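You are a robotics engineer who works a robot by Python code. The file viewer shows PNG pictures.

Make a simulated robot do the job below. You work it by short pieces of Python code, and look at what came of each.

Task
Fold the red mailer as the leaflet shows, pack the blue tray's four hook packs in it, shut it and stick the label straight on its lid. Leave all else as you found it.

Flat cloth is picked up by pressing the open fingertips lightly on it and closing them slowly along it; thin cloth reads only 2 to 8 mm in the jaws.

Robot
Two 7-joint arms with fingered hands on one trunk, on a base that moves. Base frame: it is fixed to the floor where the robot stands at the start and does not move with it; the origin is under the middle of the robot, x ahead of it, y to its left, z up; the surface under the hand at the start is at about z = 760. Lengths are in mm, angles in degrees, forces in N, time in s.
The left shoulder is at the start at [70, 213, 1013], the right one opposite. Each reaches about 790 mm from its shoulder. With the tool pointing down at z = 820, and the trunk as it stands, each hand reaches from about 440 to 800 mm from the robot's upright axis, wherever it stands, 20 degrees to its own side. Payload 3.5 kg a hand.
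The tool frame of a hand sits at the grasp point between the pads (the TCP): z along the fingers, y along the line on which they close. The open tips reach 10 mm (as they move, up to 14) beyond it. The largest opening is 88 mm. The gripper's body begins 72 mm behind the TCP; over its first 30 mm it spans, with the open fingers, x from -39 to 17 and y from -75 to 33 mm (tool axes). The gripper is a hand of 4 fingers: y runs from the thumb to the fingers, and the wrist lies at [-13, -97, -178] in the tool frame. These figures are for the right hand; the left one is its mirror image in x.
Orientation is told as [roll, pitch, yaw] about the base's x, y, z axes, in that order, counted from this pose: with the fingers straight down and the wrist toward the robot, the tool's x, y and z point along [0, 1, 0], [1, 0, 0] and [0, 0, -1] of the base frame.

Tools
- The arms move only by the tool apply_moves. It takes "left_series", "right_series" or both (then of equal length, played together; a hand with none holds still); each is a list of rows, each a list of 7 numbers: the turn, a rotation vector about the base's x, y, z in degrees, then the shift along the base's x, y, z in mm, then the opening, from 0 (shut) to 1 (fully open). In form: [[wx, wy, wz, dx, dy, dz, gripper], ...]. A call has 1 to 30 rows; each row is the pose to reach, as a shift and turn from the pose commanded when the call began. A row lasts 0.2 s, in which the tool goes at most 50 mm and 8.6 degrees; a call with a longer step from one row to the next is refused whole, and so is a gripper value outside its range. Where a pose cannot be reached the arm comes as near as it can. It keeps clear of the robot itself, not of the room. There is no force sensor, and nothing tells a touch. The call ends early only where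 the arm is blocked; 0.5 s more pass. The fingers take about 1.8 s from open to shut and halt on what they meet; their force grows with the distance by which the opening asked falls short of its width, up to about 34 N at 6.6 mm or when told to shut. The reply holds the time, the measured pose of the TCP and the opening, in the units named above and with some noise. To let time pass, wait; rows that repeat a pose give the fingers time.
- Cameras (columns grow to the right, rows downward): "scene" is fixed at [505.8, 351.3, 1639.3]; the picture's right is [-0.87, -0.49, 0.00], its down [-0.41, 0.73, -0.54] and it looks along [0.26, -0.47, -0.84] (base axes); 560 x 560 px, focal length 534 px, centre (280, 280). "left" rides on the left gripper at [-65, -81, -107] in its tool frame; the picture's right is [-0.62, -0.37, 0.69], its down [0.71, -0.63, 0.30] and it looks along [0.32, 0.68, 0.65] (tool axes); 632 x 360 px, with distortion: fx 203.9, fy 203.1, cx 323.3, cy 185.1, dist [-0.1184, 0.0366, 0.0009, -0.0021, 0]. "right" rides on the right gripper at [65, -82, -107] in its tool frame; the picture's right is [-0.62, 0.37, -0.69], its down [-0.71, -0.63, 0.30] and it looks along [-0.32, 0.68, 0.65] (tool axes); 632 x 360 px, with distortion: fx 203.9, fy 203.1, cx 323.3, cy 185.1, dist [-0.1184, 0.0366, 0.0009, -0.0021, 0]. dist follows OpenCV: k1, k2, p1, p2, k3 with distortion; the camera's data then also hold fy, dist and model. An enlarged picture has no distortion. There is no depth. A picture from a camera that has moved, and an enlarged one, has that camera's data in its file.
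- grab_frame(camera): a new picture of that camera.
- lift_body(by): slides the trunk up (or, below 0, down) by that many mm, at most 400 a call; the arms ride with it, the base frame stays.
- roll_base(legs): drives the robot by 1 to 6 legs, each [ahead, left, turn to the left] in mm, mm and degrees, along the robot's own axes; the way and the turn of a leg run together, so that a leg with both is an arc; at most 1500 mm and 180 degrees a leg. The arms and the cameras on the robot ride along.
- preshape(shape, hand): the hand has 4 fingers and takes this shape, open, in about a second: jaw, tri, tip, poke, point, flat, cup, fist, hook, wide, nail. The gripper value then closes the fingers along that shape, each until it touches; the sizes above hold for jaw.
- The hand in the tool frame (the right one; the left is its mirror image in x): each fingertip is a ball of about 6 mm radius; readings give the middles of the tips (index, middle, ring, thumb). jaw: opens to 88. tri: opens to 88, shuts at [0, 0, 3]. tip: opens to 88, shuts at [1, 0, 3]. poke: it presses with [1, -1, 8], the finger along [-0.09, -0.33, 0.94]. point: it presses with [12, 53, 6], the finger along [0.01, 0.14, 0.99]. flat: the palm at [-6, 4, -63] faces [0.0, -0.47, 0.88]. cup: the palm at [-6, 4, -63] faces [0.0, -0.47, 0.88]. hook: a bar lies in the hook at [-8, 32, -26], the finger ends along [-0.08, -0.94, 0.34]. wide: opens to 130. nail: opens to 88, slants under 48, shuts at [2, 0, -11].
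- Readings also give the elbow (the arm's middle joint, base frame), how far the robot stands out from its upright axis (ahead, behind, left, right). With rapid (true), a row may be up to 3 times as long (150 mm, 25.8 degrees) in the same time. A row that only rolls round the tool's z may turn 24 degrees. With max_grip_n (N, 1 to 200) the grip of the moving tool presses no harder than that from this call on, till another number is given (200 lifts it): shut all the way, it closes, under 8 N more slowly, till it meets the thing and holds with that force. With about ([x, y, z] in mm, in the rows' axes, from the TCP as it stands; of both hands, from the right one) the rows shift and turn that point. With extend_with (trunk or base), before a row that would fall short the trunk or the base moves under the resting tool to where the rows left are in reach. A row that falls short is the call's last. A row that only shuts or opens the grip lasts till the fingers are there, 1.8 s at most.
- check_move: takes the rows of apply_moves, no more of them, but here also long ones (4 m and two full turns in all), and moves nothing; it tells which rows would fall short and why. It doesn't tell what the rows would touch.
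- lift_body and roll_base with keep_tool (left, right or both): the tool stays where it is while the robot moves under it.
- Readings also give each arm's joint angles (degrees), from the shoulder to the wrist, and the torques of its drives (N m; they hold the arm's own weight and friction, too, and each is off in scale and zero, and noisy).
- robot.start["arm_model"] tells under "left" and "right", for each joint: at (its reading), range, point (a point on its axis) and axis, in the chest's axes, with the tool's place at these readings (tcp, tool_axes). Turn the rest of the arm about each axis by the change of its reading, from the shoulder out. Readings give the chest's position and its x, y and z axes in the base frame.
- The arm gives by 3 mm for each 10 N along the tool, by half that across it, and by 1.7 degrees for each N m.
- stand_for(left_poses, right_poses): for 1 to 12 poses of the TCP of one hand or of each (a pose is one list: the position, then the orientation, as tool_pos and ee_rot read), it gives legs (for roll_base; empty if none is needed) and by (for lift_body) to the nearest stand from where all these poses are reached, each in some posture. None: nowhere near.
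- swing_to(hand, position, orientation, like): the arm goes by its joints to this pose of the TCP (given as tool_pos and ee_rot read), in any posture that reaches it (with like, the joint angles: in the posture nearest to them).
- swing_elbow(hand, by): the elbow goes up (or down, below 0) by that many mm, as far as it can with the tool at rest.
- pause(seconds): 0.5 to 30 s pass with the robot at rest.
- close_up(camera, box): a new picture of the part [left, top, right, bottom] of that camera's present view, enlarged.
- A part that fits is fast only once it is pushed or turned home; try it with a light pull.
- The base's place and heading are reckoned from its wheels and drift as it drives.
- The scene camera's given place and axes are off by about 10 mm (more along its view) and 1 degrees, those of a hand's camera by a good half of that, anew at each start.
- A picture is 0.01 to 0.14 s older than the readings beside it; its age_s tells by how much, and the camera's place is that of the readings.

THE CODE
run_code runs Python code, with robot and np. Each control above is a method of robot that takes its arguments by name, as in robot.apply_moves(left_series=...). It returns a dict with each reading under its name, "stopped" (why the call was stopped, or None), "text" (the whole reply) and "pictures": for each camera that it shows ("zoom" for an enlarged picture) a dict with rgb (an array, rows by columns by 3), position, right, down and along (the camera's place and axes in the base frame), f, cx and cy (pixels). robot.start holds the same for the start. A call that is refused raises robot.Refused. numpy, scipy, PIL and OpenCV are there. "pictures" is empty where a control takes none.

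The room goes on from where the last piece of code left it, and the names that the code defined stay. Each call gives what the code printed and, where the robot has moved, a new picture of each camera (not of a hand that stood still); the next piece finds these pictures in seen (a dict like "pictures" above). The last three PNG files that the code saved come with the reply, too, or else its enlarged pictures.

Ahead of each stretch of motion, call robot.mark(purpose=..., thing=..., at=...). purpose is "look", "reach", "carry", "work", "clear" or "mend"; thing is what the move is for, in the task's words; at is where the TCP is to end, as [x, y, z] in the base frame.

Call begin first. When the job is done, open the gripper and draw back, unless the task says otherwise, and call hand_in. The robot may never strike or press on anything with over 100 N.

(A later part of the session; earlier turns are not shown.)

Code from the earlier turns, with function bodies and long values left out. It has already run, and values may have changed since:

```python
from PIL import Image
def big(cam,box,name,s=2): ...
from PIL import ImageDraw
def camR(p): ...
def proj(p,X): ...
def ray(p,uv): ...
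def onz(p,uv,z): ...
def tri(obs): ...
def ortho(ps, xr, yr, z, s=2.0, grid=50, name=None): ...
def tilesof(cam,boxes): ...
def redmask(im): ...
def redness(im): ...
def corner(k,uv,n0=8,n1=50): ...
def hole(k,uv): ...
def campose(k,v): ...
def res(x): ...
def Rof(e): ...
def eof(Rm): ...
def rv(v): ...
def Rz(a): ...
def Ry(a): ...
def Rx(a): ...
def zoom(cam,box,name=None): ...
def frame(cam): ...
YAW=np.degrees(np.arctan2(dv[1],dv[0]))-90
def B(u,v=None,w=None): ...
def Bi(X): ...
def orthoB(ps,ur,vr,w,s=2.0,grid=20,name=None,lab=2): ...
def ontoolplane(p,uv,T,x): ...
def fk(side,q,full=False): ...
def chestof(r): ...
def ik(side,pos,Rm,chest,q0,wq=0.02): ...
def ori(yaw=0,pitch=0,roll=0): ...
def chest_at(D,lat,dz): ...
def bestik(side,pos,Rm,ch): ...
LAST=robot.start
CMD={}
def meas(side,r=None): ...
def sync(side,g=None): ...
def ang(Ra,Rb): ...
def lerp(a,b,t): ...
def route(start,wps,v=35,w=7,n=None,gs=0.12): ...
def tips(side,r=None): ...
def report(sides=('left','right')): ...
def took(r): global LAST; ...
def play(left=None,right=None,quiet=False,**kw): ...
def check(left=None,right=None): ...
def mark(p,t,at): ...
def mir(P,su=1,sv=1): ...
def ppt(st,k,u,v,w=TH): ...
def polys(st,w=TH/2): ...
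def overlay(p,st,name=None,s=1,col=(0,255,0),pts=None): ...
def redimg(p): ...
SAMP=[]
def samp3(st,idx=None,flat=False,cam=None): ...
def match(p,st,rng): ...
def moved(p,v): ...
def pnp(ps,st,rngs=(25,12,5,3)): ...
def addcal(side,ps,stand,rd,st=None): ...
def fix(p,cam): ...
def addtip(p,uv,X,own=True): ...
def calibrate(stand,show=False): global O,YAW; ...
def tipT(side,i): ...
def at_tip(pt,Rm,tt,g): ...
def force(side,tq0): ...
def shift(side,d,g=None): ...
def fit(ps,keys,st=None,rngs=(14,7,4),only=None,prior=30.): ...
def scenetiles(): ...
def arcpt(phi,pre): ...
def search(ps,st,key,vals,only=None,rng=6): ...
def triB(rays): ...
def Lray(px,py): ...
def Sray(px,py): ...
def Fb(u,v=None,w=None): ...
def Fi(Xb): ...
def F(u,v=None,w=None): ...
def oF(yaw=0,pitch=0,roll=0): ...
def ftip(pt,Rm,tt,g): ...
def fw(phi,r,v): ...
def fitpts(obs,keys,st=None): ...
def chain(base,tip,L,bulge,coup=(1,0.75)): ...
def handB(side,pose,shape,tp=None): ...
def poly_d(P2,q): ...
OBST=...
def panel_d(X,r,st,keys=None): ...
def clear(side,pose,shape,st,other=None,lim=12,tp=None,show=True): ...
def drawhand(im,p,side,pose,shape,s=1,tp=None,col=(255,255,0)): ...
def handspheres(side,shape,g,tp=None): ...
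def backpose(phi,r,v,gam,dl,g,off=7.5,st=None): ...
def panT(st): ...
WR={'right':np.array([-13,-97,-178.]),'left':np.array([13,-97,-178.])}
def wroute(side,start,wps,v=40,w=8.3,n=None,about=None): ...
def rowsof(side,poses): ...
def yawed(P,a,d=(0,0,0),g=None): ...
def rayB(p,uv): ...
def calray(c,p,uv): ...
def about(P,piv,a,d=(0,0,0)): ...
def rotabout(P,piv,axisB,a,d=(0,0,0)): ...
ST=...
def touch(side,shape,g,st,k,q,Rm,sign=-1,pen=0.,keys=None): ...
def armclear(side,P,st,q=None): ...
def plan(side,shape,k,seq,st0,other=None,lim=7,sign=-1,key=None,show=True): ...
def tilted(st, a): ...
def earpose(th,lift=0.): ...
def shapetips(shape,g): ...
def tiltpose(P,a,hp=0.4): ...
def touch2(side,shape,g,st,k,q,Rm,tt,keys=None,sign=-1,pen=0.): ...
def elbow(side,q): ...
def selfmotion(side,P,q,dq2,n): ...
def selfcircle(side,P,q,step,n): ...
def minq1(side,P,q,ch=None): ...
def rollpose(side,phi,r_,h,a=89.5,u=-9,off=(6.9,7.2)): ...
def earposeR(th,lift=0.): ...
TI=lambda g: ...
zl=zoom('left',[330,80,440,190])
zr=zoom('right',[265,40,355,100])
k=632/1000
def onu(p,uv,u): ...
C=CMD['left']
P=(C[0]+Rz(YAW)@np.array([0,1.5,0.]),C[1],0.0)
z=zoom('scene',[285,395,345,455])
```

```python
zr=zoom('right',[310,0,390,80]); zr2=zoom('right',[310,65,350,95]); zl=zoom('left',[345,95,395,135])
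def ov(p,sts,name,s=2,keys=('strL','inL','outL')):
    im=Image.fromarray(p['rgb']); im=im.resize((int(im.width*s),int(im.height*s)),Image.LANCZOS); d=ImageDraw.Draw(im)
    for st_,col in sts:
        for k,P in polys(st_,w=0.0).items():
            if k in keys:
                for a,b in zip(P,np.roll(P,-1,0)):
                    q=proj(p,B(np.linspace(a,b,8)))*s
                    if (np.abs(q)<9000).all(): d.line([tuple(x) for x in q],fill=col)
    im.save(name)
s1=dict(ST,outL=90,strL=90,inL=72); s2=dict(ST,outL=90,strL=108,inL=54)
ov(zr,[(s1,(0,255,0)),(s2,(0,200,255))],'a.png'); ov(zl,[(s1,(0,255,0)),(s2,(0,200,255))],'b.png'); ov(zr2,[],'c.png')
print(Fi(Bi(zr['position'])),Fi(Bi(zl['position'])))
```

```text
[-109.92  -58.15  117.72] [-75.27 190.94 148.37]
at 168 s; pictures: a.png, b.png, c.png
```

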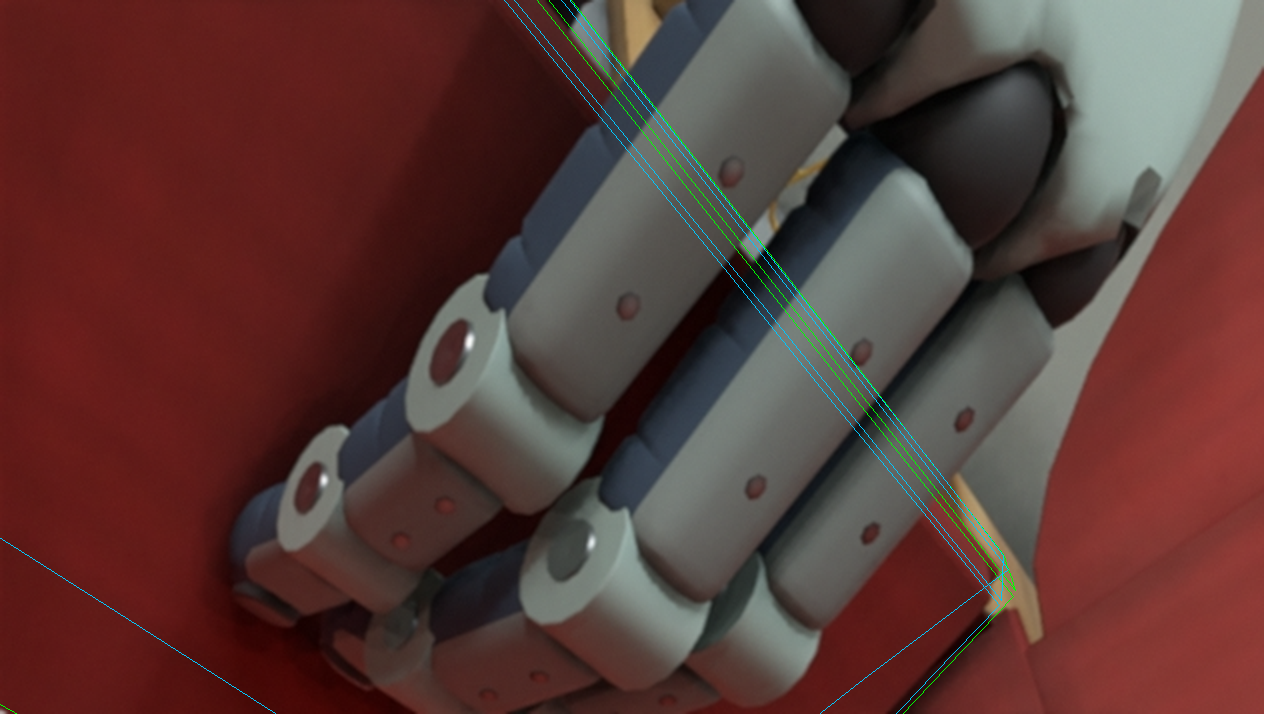

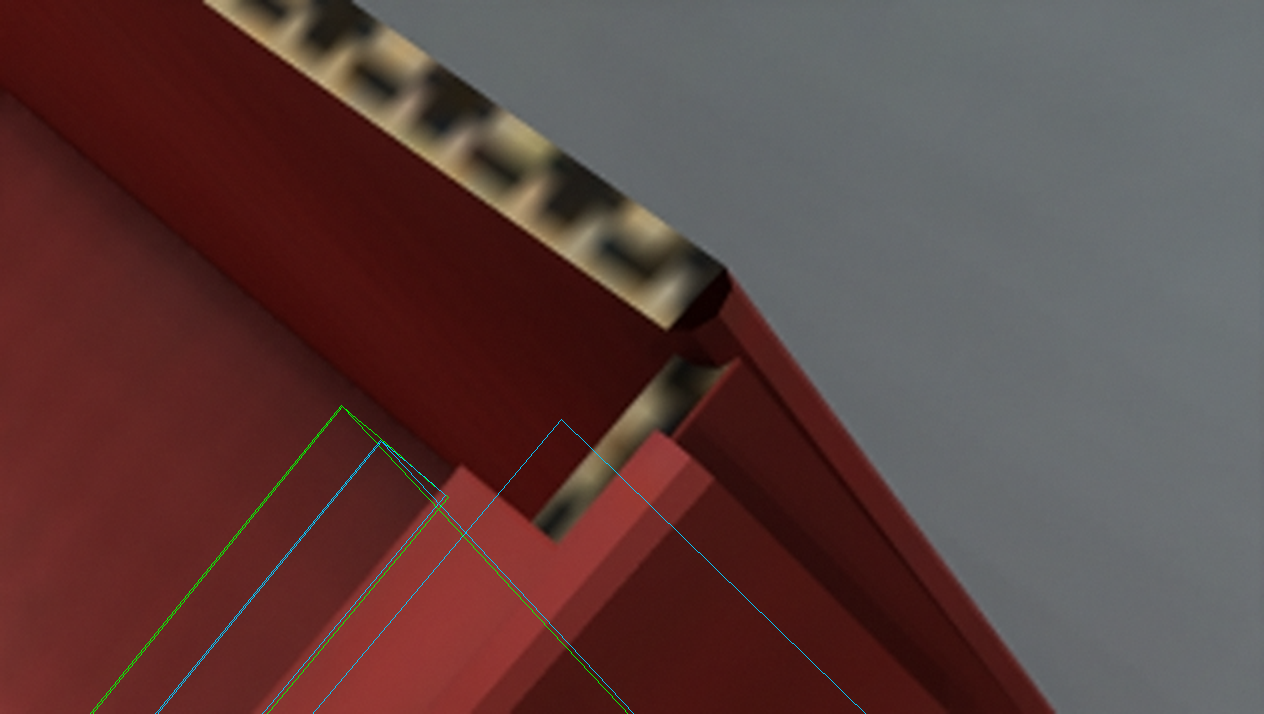

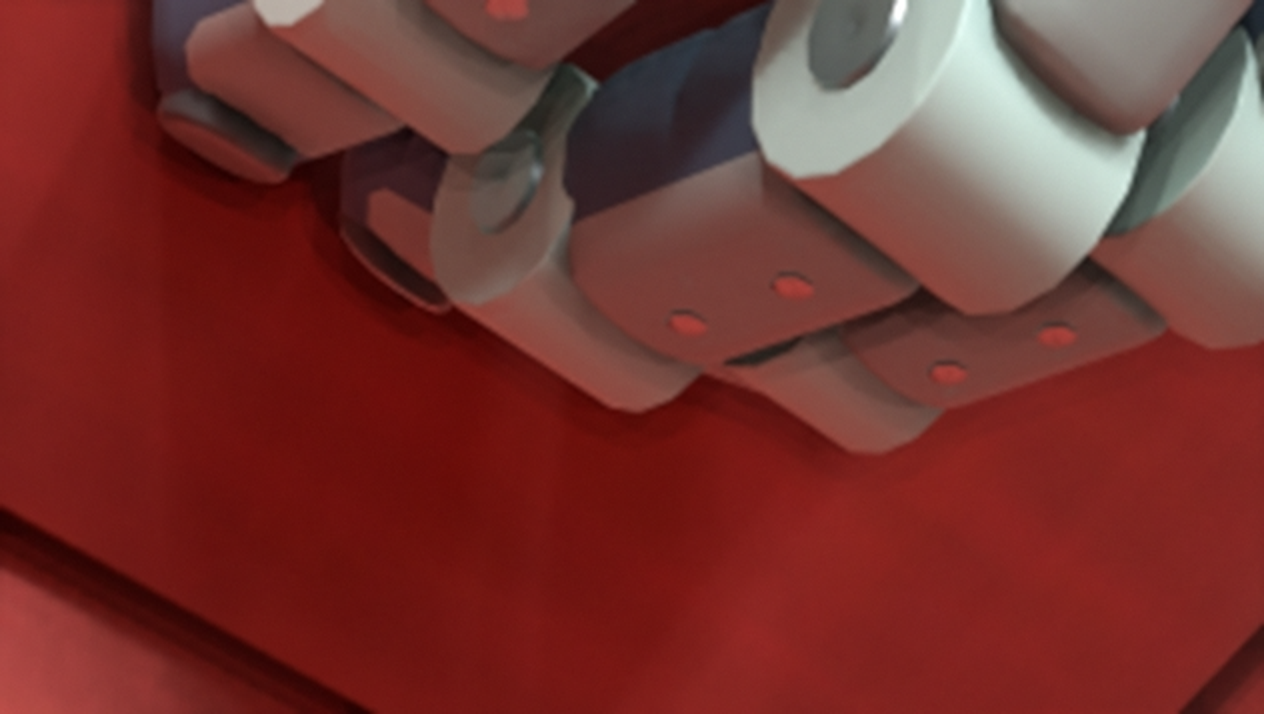

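```python
took(robot.pause(seconds=1.5)); report(['left']); print(LAST['text'][:1500])
big('right',[230,0,410,140],'c.png',s=2)
```

```text
left jaw box [-74.   97.9  37.1] err [-2.4  1.9  2.2] rot [-0.   0.1  0.4] w 10.6 q [ 113.   31.   44.   97.   20.  -28. -104.]
   tips tool [[-6.0, 9.1, 3.2], [8.7, 9.6, 2.4], [22.6, 11.9, -1.5], [-0.4, -6.6, -0.7]] box [[-80.1, 89.0, 33.5], [-65.4, 88.3, 34.3], [-51.5, 85.7, 38.0], [-74.3, 104.4, 38.2]]
   tq [9.82, -1.21, 7.13, 0.19, -1.41, -0.6, 0.15]
t: 169.2
left_tool_pos: [650.7, 113.8, 800.0]
left_ee_rot: [-0.1, 2.8, -103.4]
left_width: 10.6
left_shape: jaw
left_fingertips: [[-6.0, 9.1, 3.2], [8.7, 9.6, 2.4], [22.6, 11.9, -1.5], [-0.4, -6.6, -0.7]]
left_joint angles: [112.8, 30.8, 44.4, 97.2, 20.4, -27.9, -104.1]
left_joint torques: [9.82, -1.21, 7.13, 0.19, -1.41, -0.6, 0.15]
left_elbow: [554.6, 393.2, 1157.6]
right_tool_pos: [611.4, -41.1, 772.3]
right_ee_rot: [0.1, 0.1, 34.2]
right_width: 27.2
right_shape: jaw
right_fingertips: [[5.3, 15.8, 2.2], [-8.7, 16.8, 2.2], [-23.0, 19.1, -0.2], [0.2, -19.6, 2.4]]
right_joint angles: [119.7, 17.6, 27.3, 113.0, 2.8, 13.1, -54.4]
right_joint torques: [7.18, -1.62, 1.7, -0.11, 0.26, -0.03, -0.02]
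right_elbow: [421.0, -231.5, 1192.0]
trunk travel left (down, up): [-636.0, 204.0]
robot x, y, heading: [161.6, 127.8, -13.0]
stands out: [537.0, 265.0, 425.0, 357.0]
chest position: [166.4, 126.9, 1072.4]
chest axes: [[0.9748, -0.223, -0.0018], [0.223, 0.9748, -0.0006], [0.0019, 0.0001, 1.0]]
at 169 s; pictures: scene, left, c.png
```

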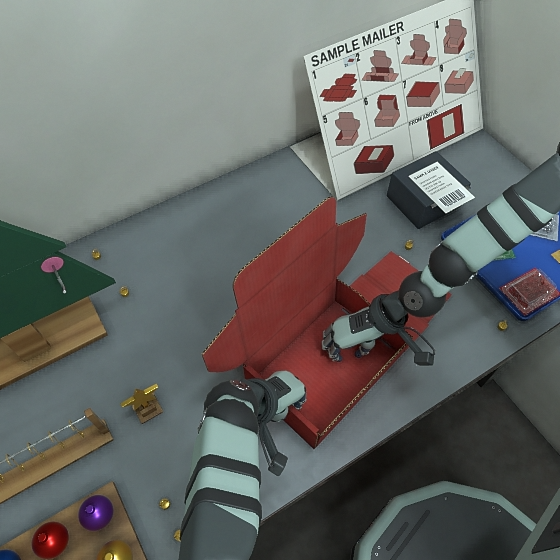

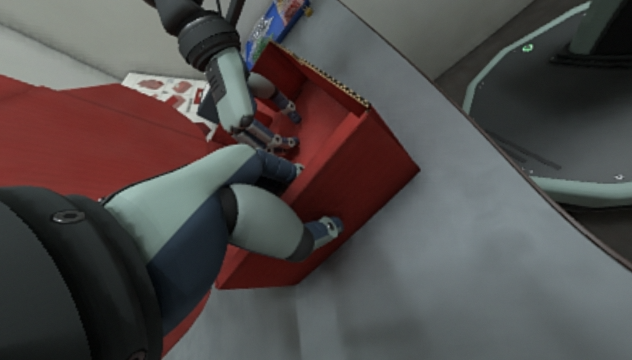

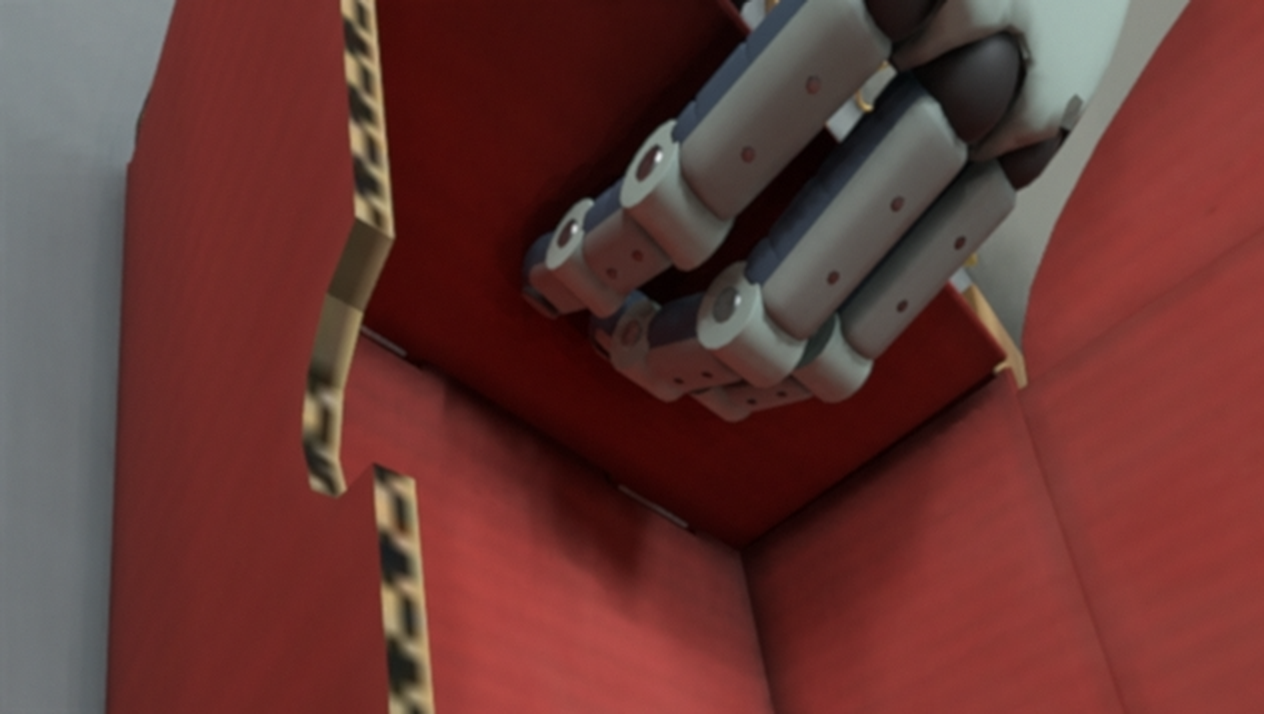

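```python
big('right',[305,55,350,90],'a.png',s=2); big('right',[270,35,305,62],'b.png',s=2)
z=zoom('scene',[285,395,345,455]); Image.fromarray(z['rgb']).resize((1120,1120),Image.LANCZOS).save('c.png')
```

```text
at 169 s; pictures: a.png, b.png, c.png
```

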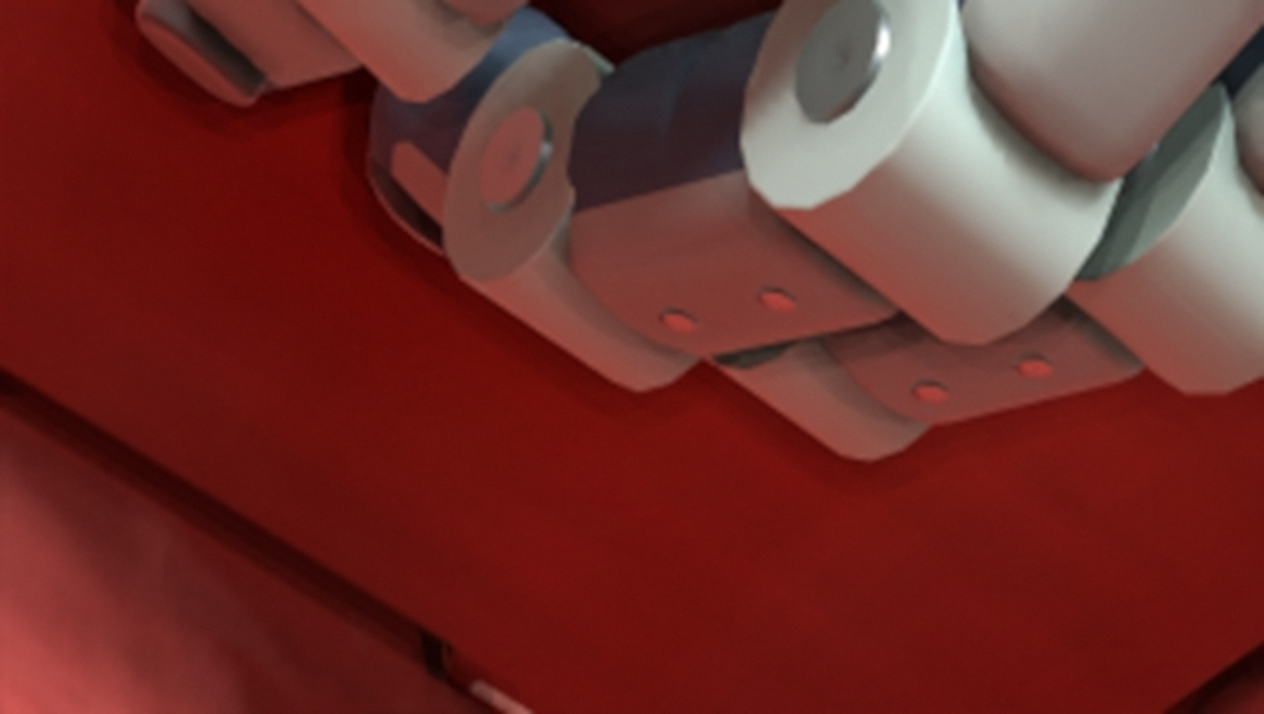

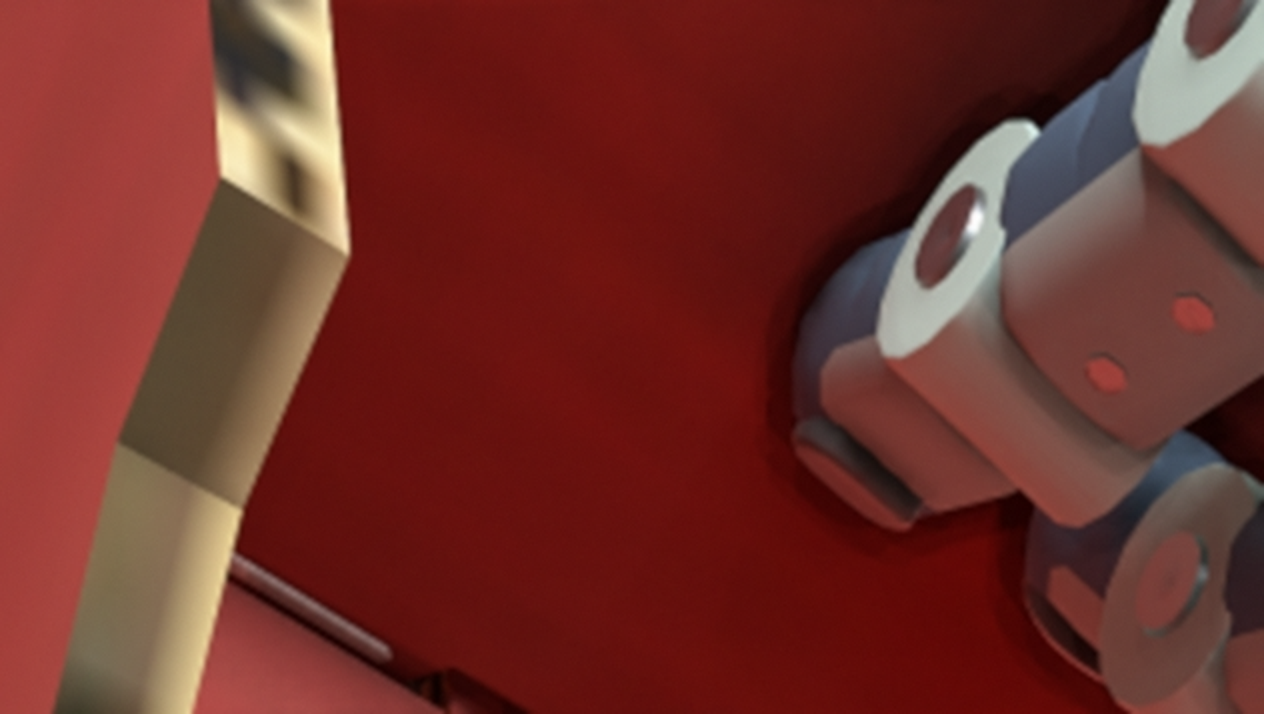

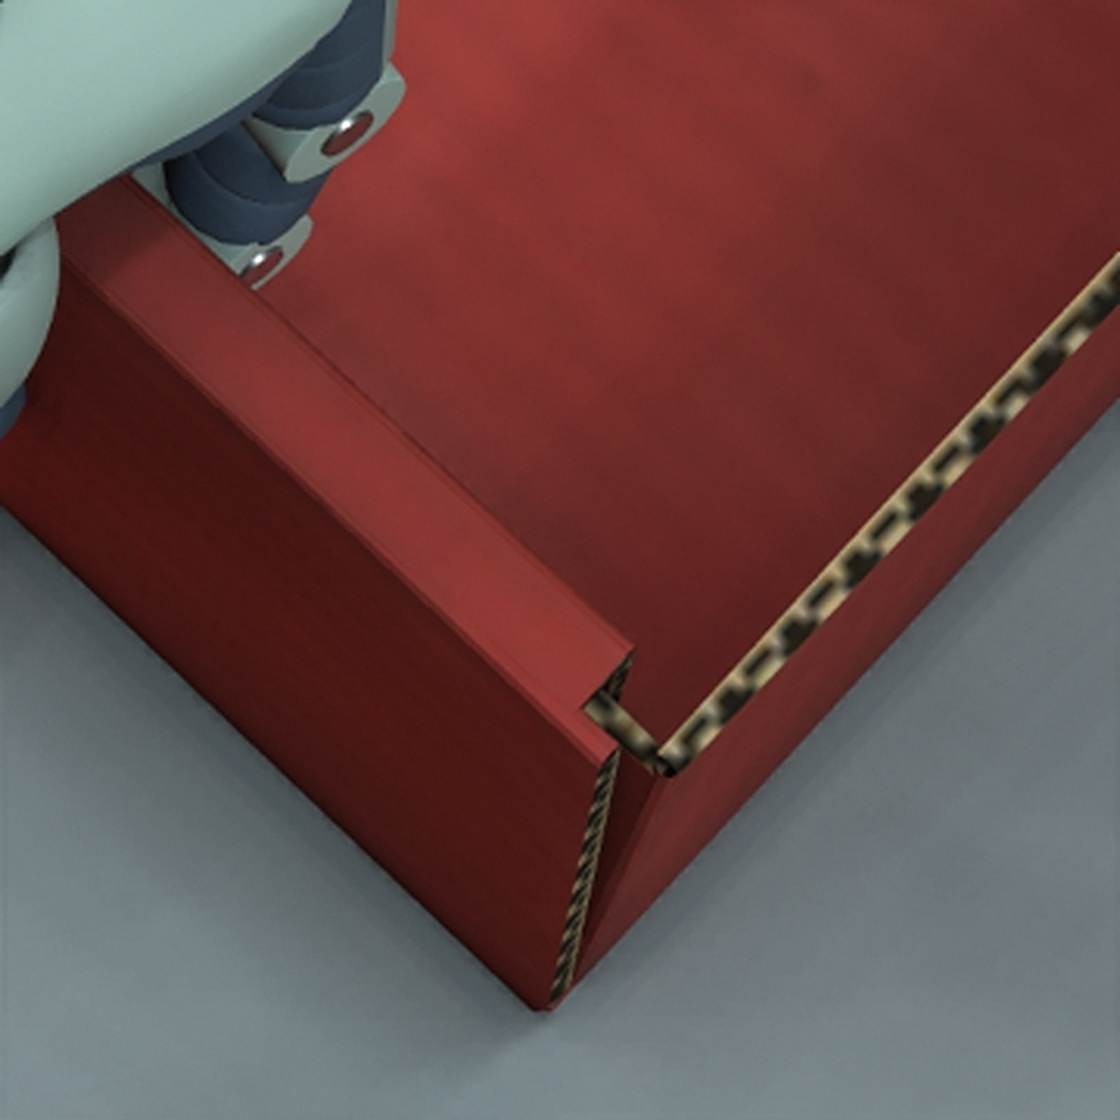

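```python
ST.update(outL=90.5,strL=90,inL=89.5,eBL=90,eFL=90)
T=scenetiles(); T2=tilesof('scene',[[170,170,350,350],[160,260,340,440]])
st=fit(T+T2,['du','dv','dyaw','back','lid'],ST,only=['inR','outR','floor','lid','tuck','wingL','wingR','back']); ST.update(st)
ps=frame('scene')
for w in (60,70,80):
    print(w,[Bi(onz(ps,np.array(px)/2,762.85+w)).round().tolist() for px in ((875,324),(817,350),(893,427),(949,396),(776,358),(842,420),(941,371),(873,305))])
print('foot',Bi(onz(ps,np.array((836,455))/2,762.85)).round(),Bi(onz(ps,np.array((775,390))/2,762.85)).round())
zd=zoom('scene',[375,140,485,250]); Image.fromarray(zd['rgb']).resize((1120,1120),Image.LANCZOS).save('a.png')
print(Bi(np.array(LAST['right_elbow'])))
```

```text
{'du': -65.0, 'dv': -19.4, 'dyaw': -1.0, 'back': 86.1, 'lid': 0.2} 358 0.36
60 [[53.0, -509.0, 60.0], [76.0, -438.0, 60.0], [-39.0, -406.0, 60.0], [-57.0, -478.0, 60.0], [100.0, -401.0, 60.0], [3.0, -379.0, 60.0], [-33.0, -501.0, 60.0], [70.0, -531.0, 60.0]]
70 [[49.0, -500.0, 70.0], [72.0, -429.0, 70.0], [-41.0, -397.0, 70.0], [-59.0, -468.0, 70.0], [96.0, -392.0, 70.0], [-0.0, -371.0, 70.0], [-36.0, -491.0, 70.0], [66.0, -521.0, 70.0]]
80 [[45.0, -490.0, 80.0], [68.0, -420.0, 80.0], [-44.0, -389.0, 80.0], [-62.0, -459.0, 80.0], [91.0, -383.0, 80.0], [-3.0, -363.0, 80.0], [-39.0, -481.0, 80.0], [62.0, -511.0, 80.0]]
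foot [  -0. -387.   -0.] [  99. -414.   -0.]
[-221.95 -289.54  429.15]
at 169 s; pictures: a.png
```

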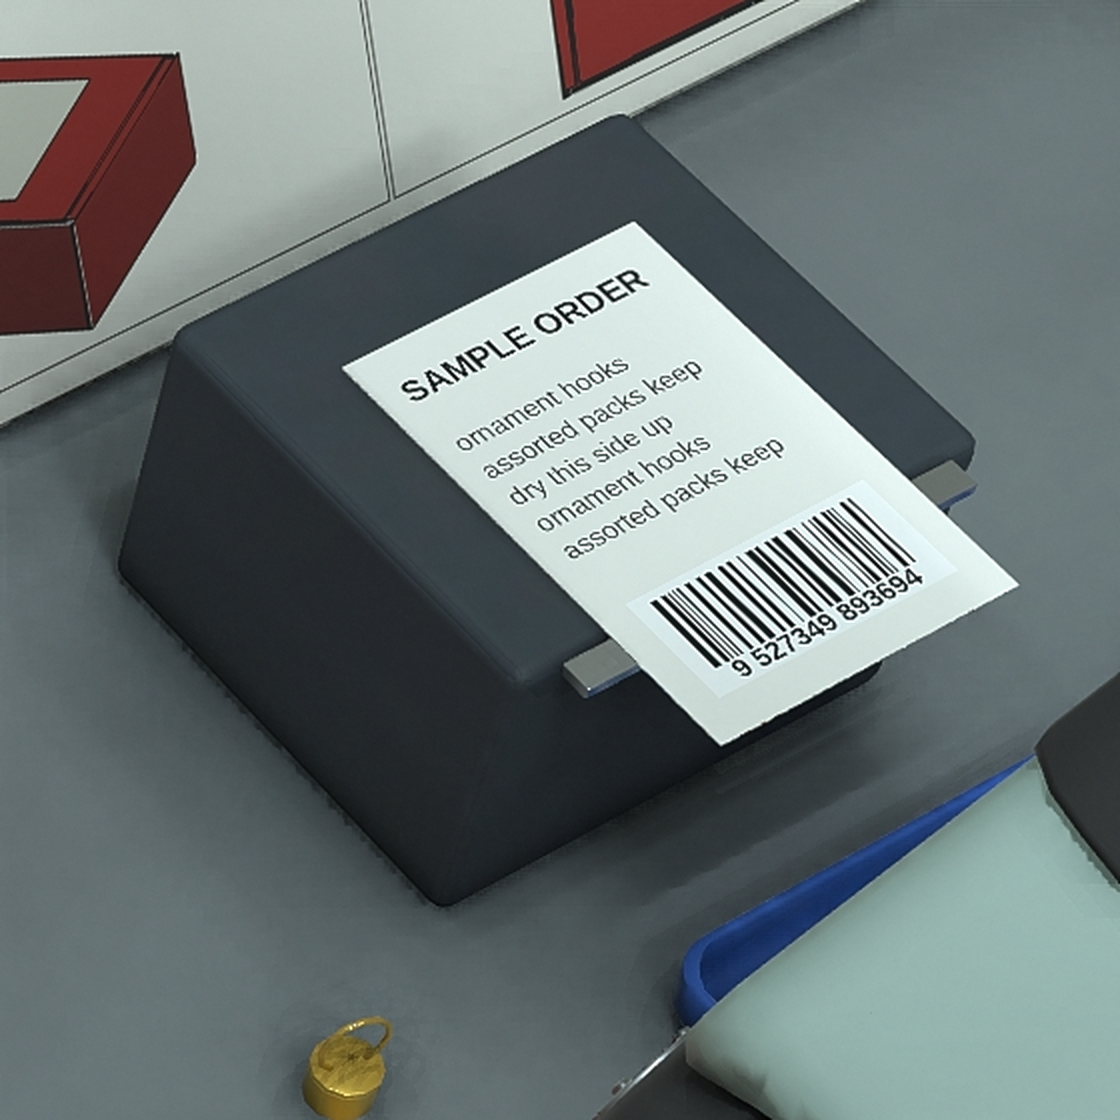

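```python
OBST['label']=[(-38-19*t+s*0.96,-408-72*t-s*0.26,58,6) for t in np.linspace(0,1,7) for s in (0,15,30)]
OBST['disp']=[(3-35*t+15+s*0.96,-386-122*t-s*0.26-(10 if t==0 else 0),w,18) for t in np.linspace(0,1,6) for s in (0,30,60) for w in (15,42)]
OBST['packs']=[(u+a,v+b,12,22) for (u,v) in ((-131,-440),(-171,-558),(-246,-403),(-285,-520)) for a in (-18,18) for b in (-20,20)]
def rolled(st,a):
    # lift the right side about the left bottom edge
    s=dict(st); piv=np.array([0,118.25,0.]); d=piv-Rx(-a)@piv; d=Rz(st['dyaw'])@d
    s.update(roll=-a,du=st['du']+d[0],dv=st['dv']+d[1],dw=d[2]); return s
def rollL(P,a,extra=0,dz=0):
    p=Fi(Bi(P[0])); piv=np.array([0,118.25,0.]); p2=piv+Rx(-a)@(p-piv)+np.array([0,0,dz])
    return (F(p2),rv(-Rz(YAW+ST['dyaw'])@np.array([1.,0,0])*(a+extra))@P[1],P[2])
LP=CMD['left']
for a in (10,15,20):
    s=rolled(dict(ST,outR=-3),a); print(a,Fi(ppt(s,'inR',0,-281.6,0)).round()); clear('left',rollL(LP,a),'jaw',s,lim=12)
TIr=lambda g:np.array([0,6+43*g,3.])
s=rolled(dict(ST,outR=-3),18)
for yaw,beta,u_ in ((90,45,-20),(80,45,-25),(72,45,-25),(72,50,-25)):
  for v,w in ((-290,100),(-248,100)):
    P=ftip((u_,v,w),oF(yaw,-beta),TIr(0.85),0.85); q,e=ik('right',P[0],P[1],chestof(LAST),np.array([95,50,20,90,-30,-40,-90.]))
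    print(yaw,beta,v,Bi(P[0]+P[1]@WR['right']).round(),q.round(),round(e,1),end=''); clear('right',P,'jaw',s,lim=30)
```

```text
10 [  -0. -277.   61.]
    left eFL:tip0 -2,tip3 0,tip1 2,mid0 4 | eBL:tip2 -2,tip1 1,mid2 7,tip3 9 | outL:tip3 -3,tip0 1,tip1 1,tip2 1 | strL:tmeta 6,prox0 9,prox2 11 | inL:tip0 -6,tip1 -6,tip2 -6,mid0 0
15 [  -0. -270.   95.]
    left eFL:tip0 -2,tip3 0,tip1 2,mid0 4 | eBL:tip2 -2,tip1 1,mid2 7,tip3 9 | outL:tip3 -3,tip0 1,tip1 1,tip2 1 | strL:tmeta 6,prox0 9,prox2 11 | inL:tip0 -6,tip1 -6,tip2 -6,mid0 0
20 [   0. -260.  129.]
    left eFL:tip0 -2,tip3 0,tip1 2,mid0 4 | eBL:tip2 -2,tip1 1,mid2 7,tip3 9 | outL:tip3 -3,tip0 1,tip1 1,tip2 1 | strL:tmeta 6,prox0 9,prox2 11 | inL:tip0 -6,tip1 -6,tip2 -6,mid0 0
90 45 -290 [ -81. -536.  129.] [  70.   64.   78.   55.  -14.  -95. -106.] 0.0    right inR:tip0 24,tip1 24,mid1 25,tip2 26 | label:ring 26 | packs:tprox 26,tip3 29
90 45 -248 [ -80. -494.  129.] [ 73.  64.  71.  64. -27. -86. -96.] 0.0    right inR:mid2 -6,mid1 -6,mid0 -4,tip1 -3
80 45 -290 [-125. -534.  129.] [ 69.  72.  73.  67. -34. -81. -91.] 0.1    right inR:tip0 23,tip1 25,mid1 26,mid0 29 | packs:tprox 23,tip3 26
80 45 -248 [-124. -492.  129.] [ 83.  69.  51.  74. -46. -70. -86.] 0.0    right inR:mid1 -7,mid2 -5,mid0 -4,tip1 -2
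72 45 -290 [-156. -528.  129.] [ 82.  74.  51.  73. -49. -67. -83.] 0.0    right inR:tip0 22,tip1 26,mid1 26,mid0 28 | packs:tprox 25,tip3 28
72 45 -248 [-155. -486.  129.] [ 97.  72.  32.  83. -47. -58. -89.] 0.0    right inR:mid1 -7,mid0 -5,mid2 -3,tip1 -2
72 50 -290 [-157. -529.  109.] [ 61.  72.  74.  68. -56. -71. -77.] 0.1    right inR:tip0 22,tip1 27,mid1 27,mid0 28 | table:tip3 28 | packs:tprox 24,tip3 29,cam 29
72 50 -248 [-156. -487.  109.] [ 81.  70.  46.  78. -58. -59. -81.] 0.0    right inR:mid1 -8,mid0 -3,tip1 -2,mid2 -2 | table:tip3 28 | packs:cam 24
at 169 s; pictures: none, as the robot has not moved
```

```python
Rw_=oF(78,-45)
RW=ftip((-25,-303,104),Rw_,TIr(0.85),0.85); print(Fi(Bi(RW[0])))
way=[(F(-12,-44,50),oF(48,0),0.3),(F(-14,-58,108),oF(52,-5),0.35),(F(-22,-160,128),oF(62,-22),0.55),(F(-28,-270,105),oF(73,-38),0.75),RW]
RR=wroute('right','right',way,v=42)
for i,b in enumerate(RR):
    Db=clear('right',b,'jaw',ST,show=False); print(i,Fi(Bi(b[0])).round(),{k:round(float(v.min())) for k,v in Db.items() if v.min()<25})
for a in (0,7,14,20): clear('right',RW,'jaw',rolled(ST,a),lim=30)
LR=[rollL(LP,a,e,dz) for a,e,dz in ((0,0,-2),(2,1,-3),(5,2,-3),(9,3,-3),(13,3,-3),(17,3,-3),(20,3,-3))]
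r=check(left=[LP]*len(RR)+LR,right=RR)
```

```text
[ -31.7  -334.5    76.03]
0 [-12. -44.  41.] {}
1 [-13. -51.  80.] {}
2 [-14. -66. 109.] {}
3 [-15. -92. 113.] {'eFR': 23}
4 [ -17. -118.  119.] {}
5 [ -20. -146.  125.] {}
6 [ -22. -172.  125.] {}
7 [ -23. -197.  119.] {}
8 [ -24. -224.  113.] {}
9 [ -26. -251.  108.] {}
10 [ -28. -279.  101.] {}
11 [ -30. -306.   88.] {}
12 [ -32. -335.   76.] {'packs': 19}
    right packs:tprox 19,tip3 20
    right packs:tprox 19,tip3 20
    right inR:tip0 26 | packs:tprox 19,tip3 20
    right packs:tprox 19,tip3 20
every row is in reach
left fingertips at the last pose, as now bent (base frame): [[645.0, 116.0, 796.0], [660.0, 112.0, 797.0], [673.0, 107.0, 801.0], [654.0, 130.0, 793.0]]
right fingertips at the last pose, as now bent (base frame): [[522.0, -307.0, 850.0], [535.0, -313.0, 850.0], [548.0, -319.0, 853.0], [516.0, -332.0, 825.0]]
at 169 s; pictures: scene
```

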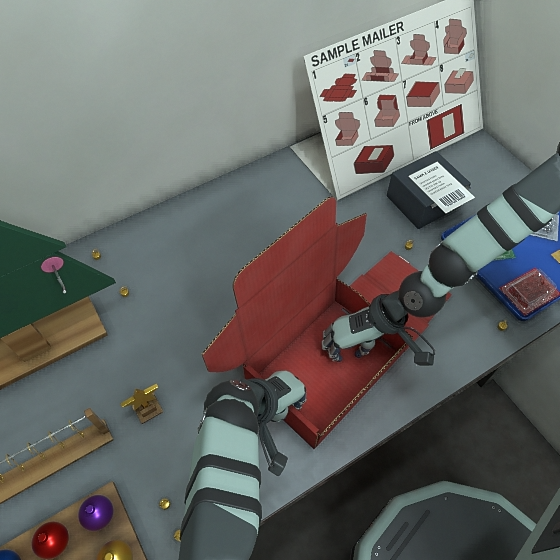

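```python
mark('reach','right side panel (left hand rolls the box up by its left wall)',RW[0])
play(left=[LP]*(len(RR)-2)+LR,right=RR)
T=scenetiles(); T2=tilesof('scene',[[150,160,340,350],[140,260,320,440]])
best=None
for a in range(0,25,2):
    s=rolled(ST,a); n=sum(len([m for m in match(p,s,6) if SAMP[m[0]][0] in ('lid','tuck','wingL','wingR','inR','outR')]) for p in T+T2); print(a,n,end='; ')
    if best is None or n>best[0]: best=(n,s)
stR=fit(T+T2,['du','dv','dw','dyaw','roll','pitch','outR','back'],best[1],only=['inR','outR','floor','lid','tuck','wingL','wingR','back'])
overlay(frame('scene'),stR,'a.png',s=2); overlay(frame('right'),stR,'b.png',s=2)
```

```text
left jaw box [-72.5 106.8  35.7] err [-1.1 -1.3  4.9] rot [-0.1 -0.   0.1] w 10.0 q [ 102.   44.   47.   94.    3.  -39. -111.]
   tips tool [[-4.4, 10.3, 2.8], [8.4, 9.9, 1.5], [22.0, 9.0, -1.2], [-0.8, -4.7, 0.1]] box [[-77.1, 96.3, 36.7], [-64.3, 96.9, 37.8], [-50.6, 98.4, 40.0], [-73.2, 111.2, 34.0]]
   tq [8.0, -1.56, 4.98, -0.16, -0.47, -0.28, 0.14]
right jaw box [-104.2 -353.2   75.4] err [-1.9  0.2 -0.6] rot [ 0.2 -0.1  0.2] w 75.3 q [ 68.  72.  72.  65. -46. -80. -82.]
   tips tool [[5.1, 43.7, 3.0], [-8.2, 42.7, 2.6], [-23.6, 43.8, 0.8], [-0.5, -43.8, 3.1]] box [[-102.0, -319.9, 104.3], [-89.2, -323.8, 103.9], [-74.3, -327.7, 106.0], [-110.0, -381.2, 42.2]]
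   tq [9.58, 4.97, 5.44, -0.39, -0.9, 0.12, 0.13]
0 22; 2 28; 4 36; 6 31; 8 18; 10 54; 12 39; 14 30; 16 51; 18 62; 20 41; 22 33; 24 24; {'du': -56.8, 'dv': -4.4, 'dw': 47.9, 'dyaw': 5.1, 'roll': -5.9, 'pitch': 10.6, 'outR': 2.6, 'back': 96.6} 229 0.59
at 174 s; pictures: scene, right, left, a.png, b.png
```

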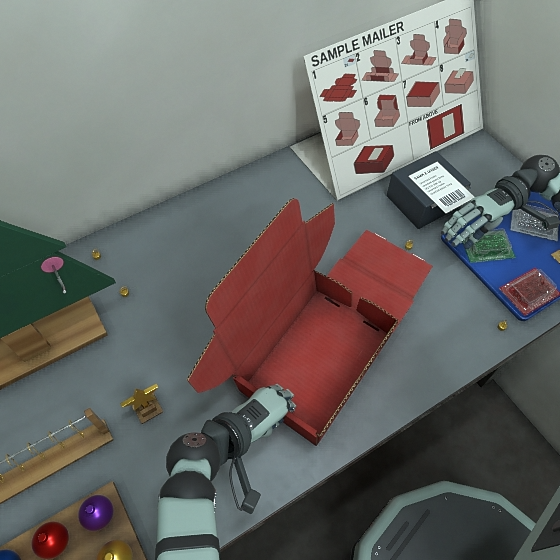

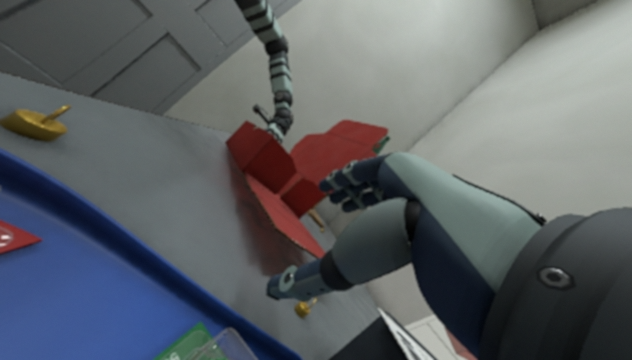

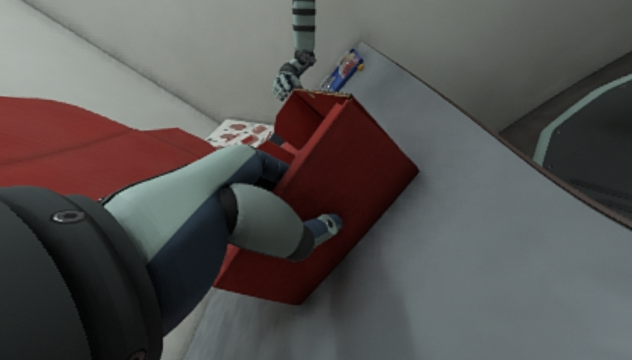

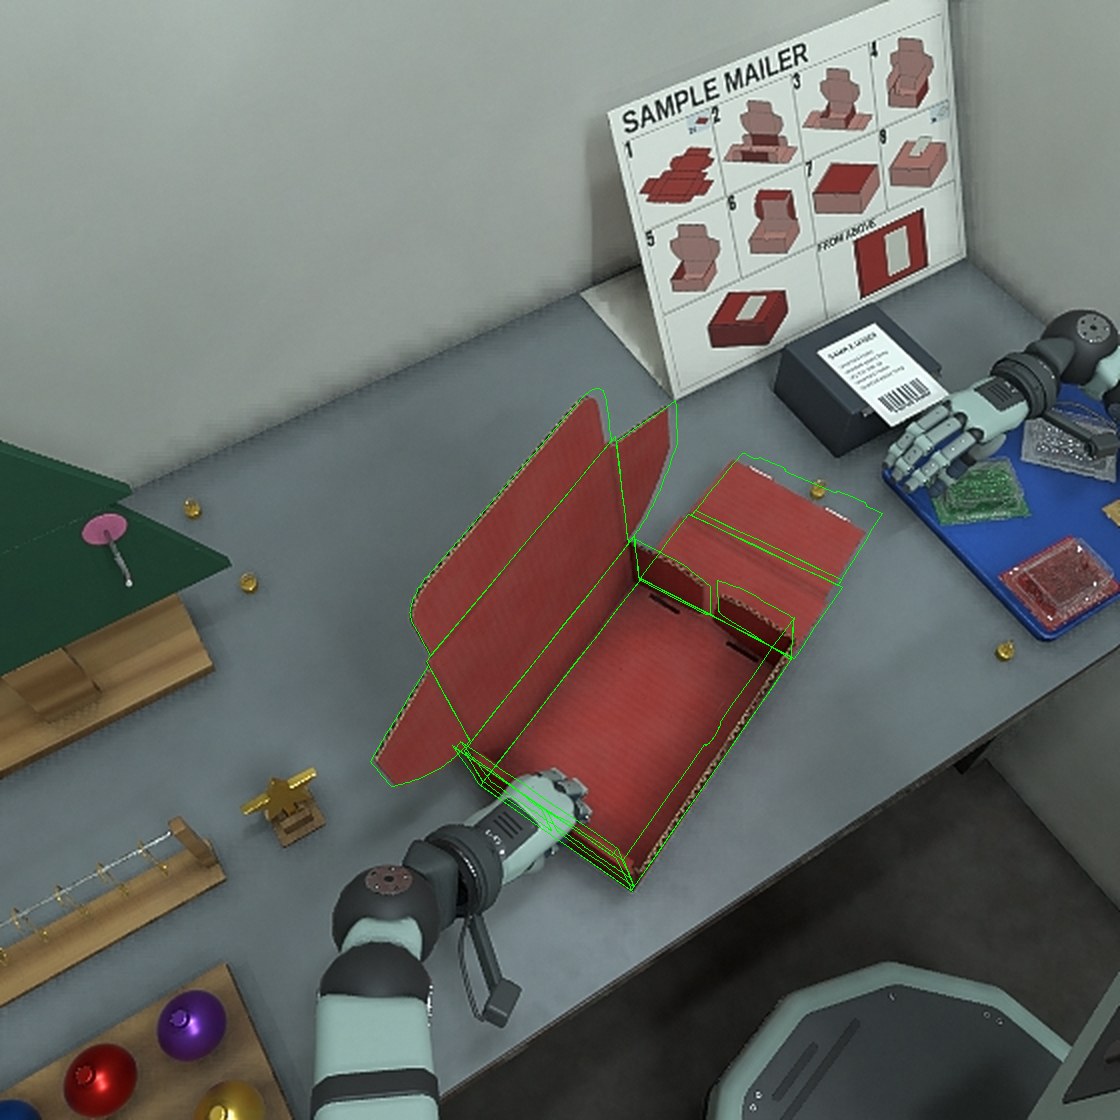

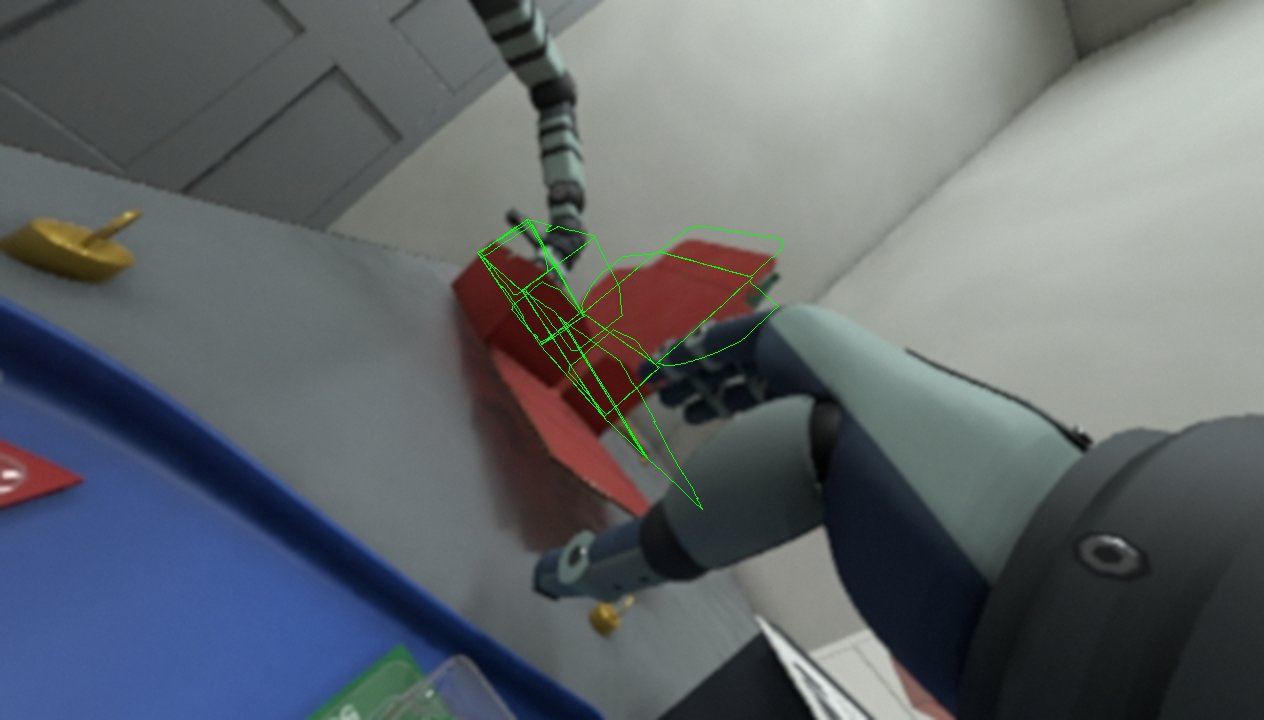

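```python
ps=frame('scene'); pr=frame('right')
h=lambda x,y:(x/2,y/2)
obs=[(ps,'inR',(72.6,-278.7,1.5),h(738,461)),(ps,'inR',(-72.6,-278.7,1.5),h(867,535)),(ps,'floor',(-78.5,117.5,0),h(634,889)),(ps,'wingR',(279,-175.4,1.5),h(668,405)),(ps,'wingL',(279,175.4,1.5),h(375,762)),
     (pr,'inR',(-72.6,-278.7,0.75),h(549,455)),(pr,'floor',(-78.5,-117.5,0.75),h(488,343)),(pr,'floor',(-78.5,117.5,0),h(453,285))]
s=fitpts(obs,['du','dv','dw','dyaw','roll','outR'],rolled(ST,10))
stR=fit(T+T2+[pr],['du','dv','dw','dyaw','roll','outR','inR'],s,rngs=(7,4,3),only=['inR','outR','floor','lid','tuck','wingL','wingR','back'])
overlay(ps,stR,'a.png',s=2); overlay(pr,stR,'b.png',s=2)
print(ppt(stR,'inR',0,-281.6,0),ppt(stR,'floor',0,117.5,0),ppt(stR,'floor',0,-117.5,0)); print(Fi(Bi(tips('left'))))
```

```text
{'du': -48.2, 'dv': -14.8, 'dw': 13.6, 'dyaw': 6.4, 'roll': -6.8, 'outR': -2.4} [-0.7 -0.3  0.9 -0.4 -1.   0.7  0.8  0.7 -0.3 -0.4  0.6  0.9 -0.4 -1.4 -0.5  0.2]
{'du': -48.0, 'dv': -13.1, 'dw': 11.8, 'dyaw': 7.0, 'roll': -6.0, 'outR': 0.7, 'inR': -0.9} 504 0.43
[ -14.06 -291.02   42.01] [-62.11 102.87  -0.55] [ -33.81 -129.11   24.08]
[[-13.96 115.48  36.67]
 [ -1.16 116.29  37.77]
 [ 12.44 118.04  40.02]
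 [-10.33 130.49  34.03]]
at 174 s; pictures: a.png, b.png
```

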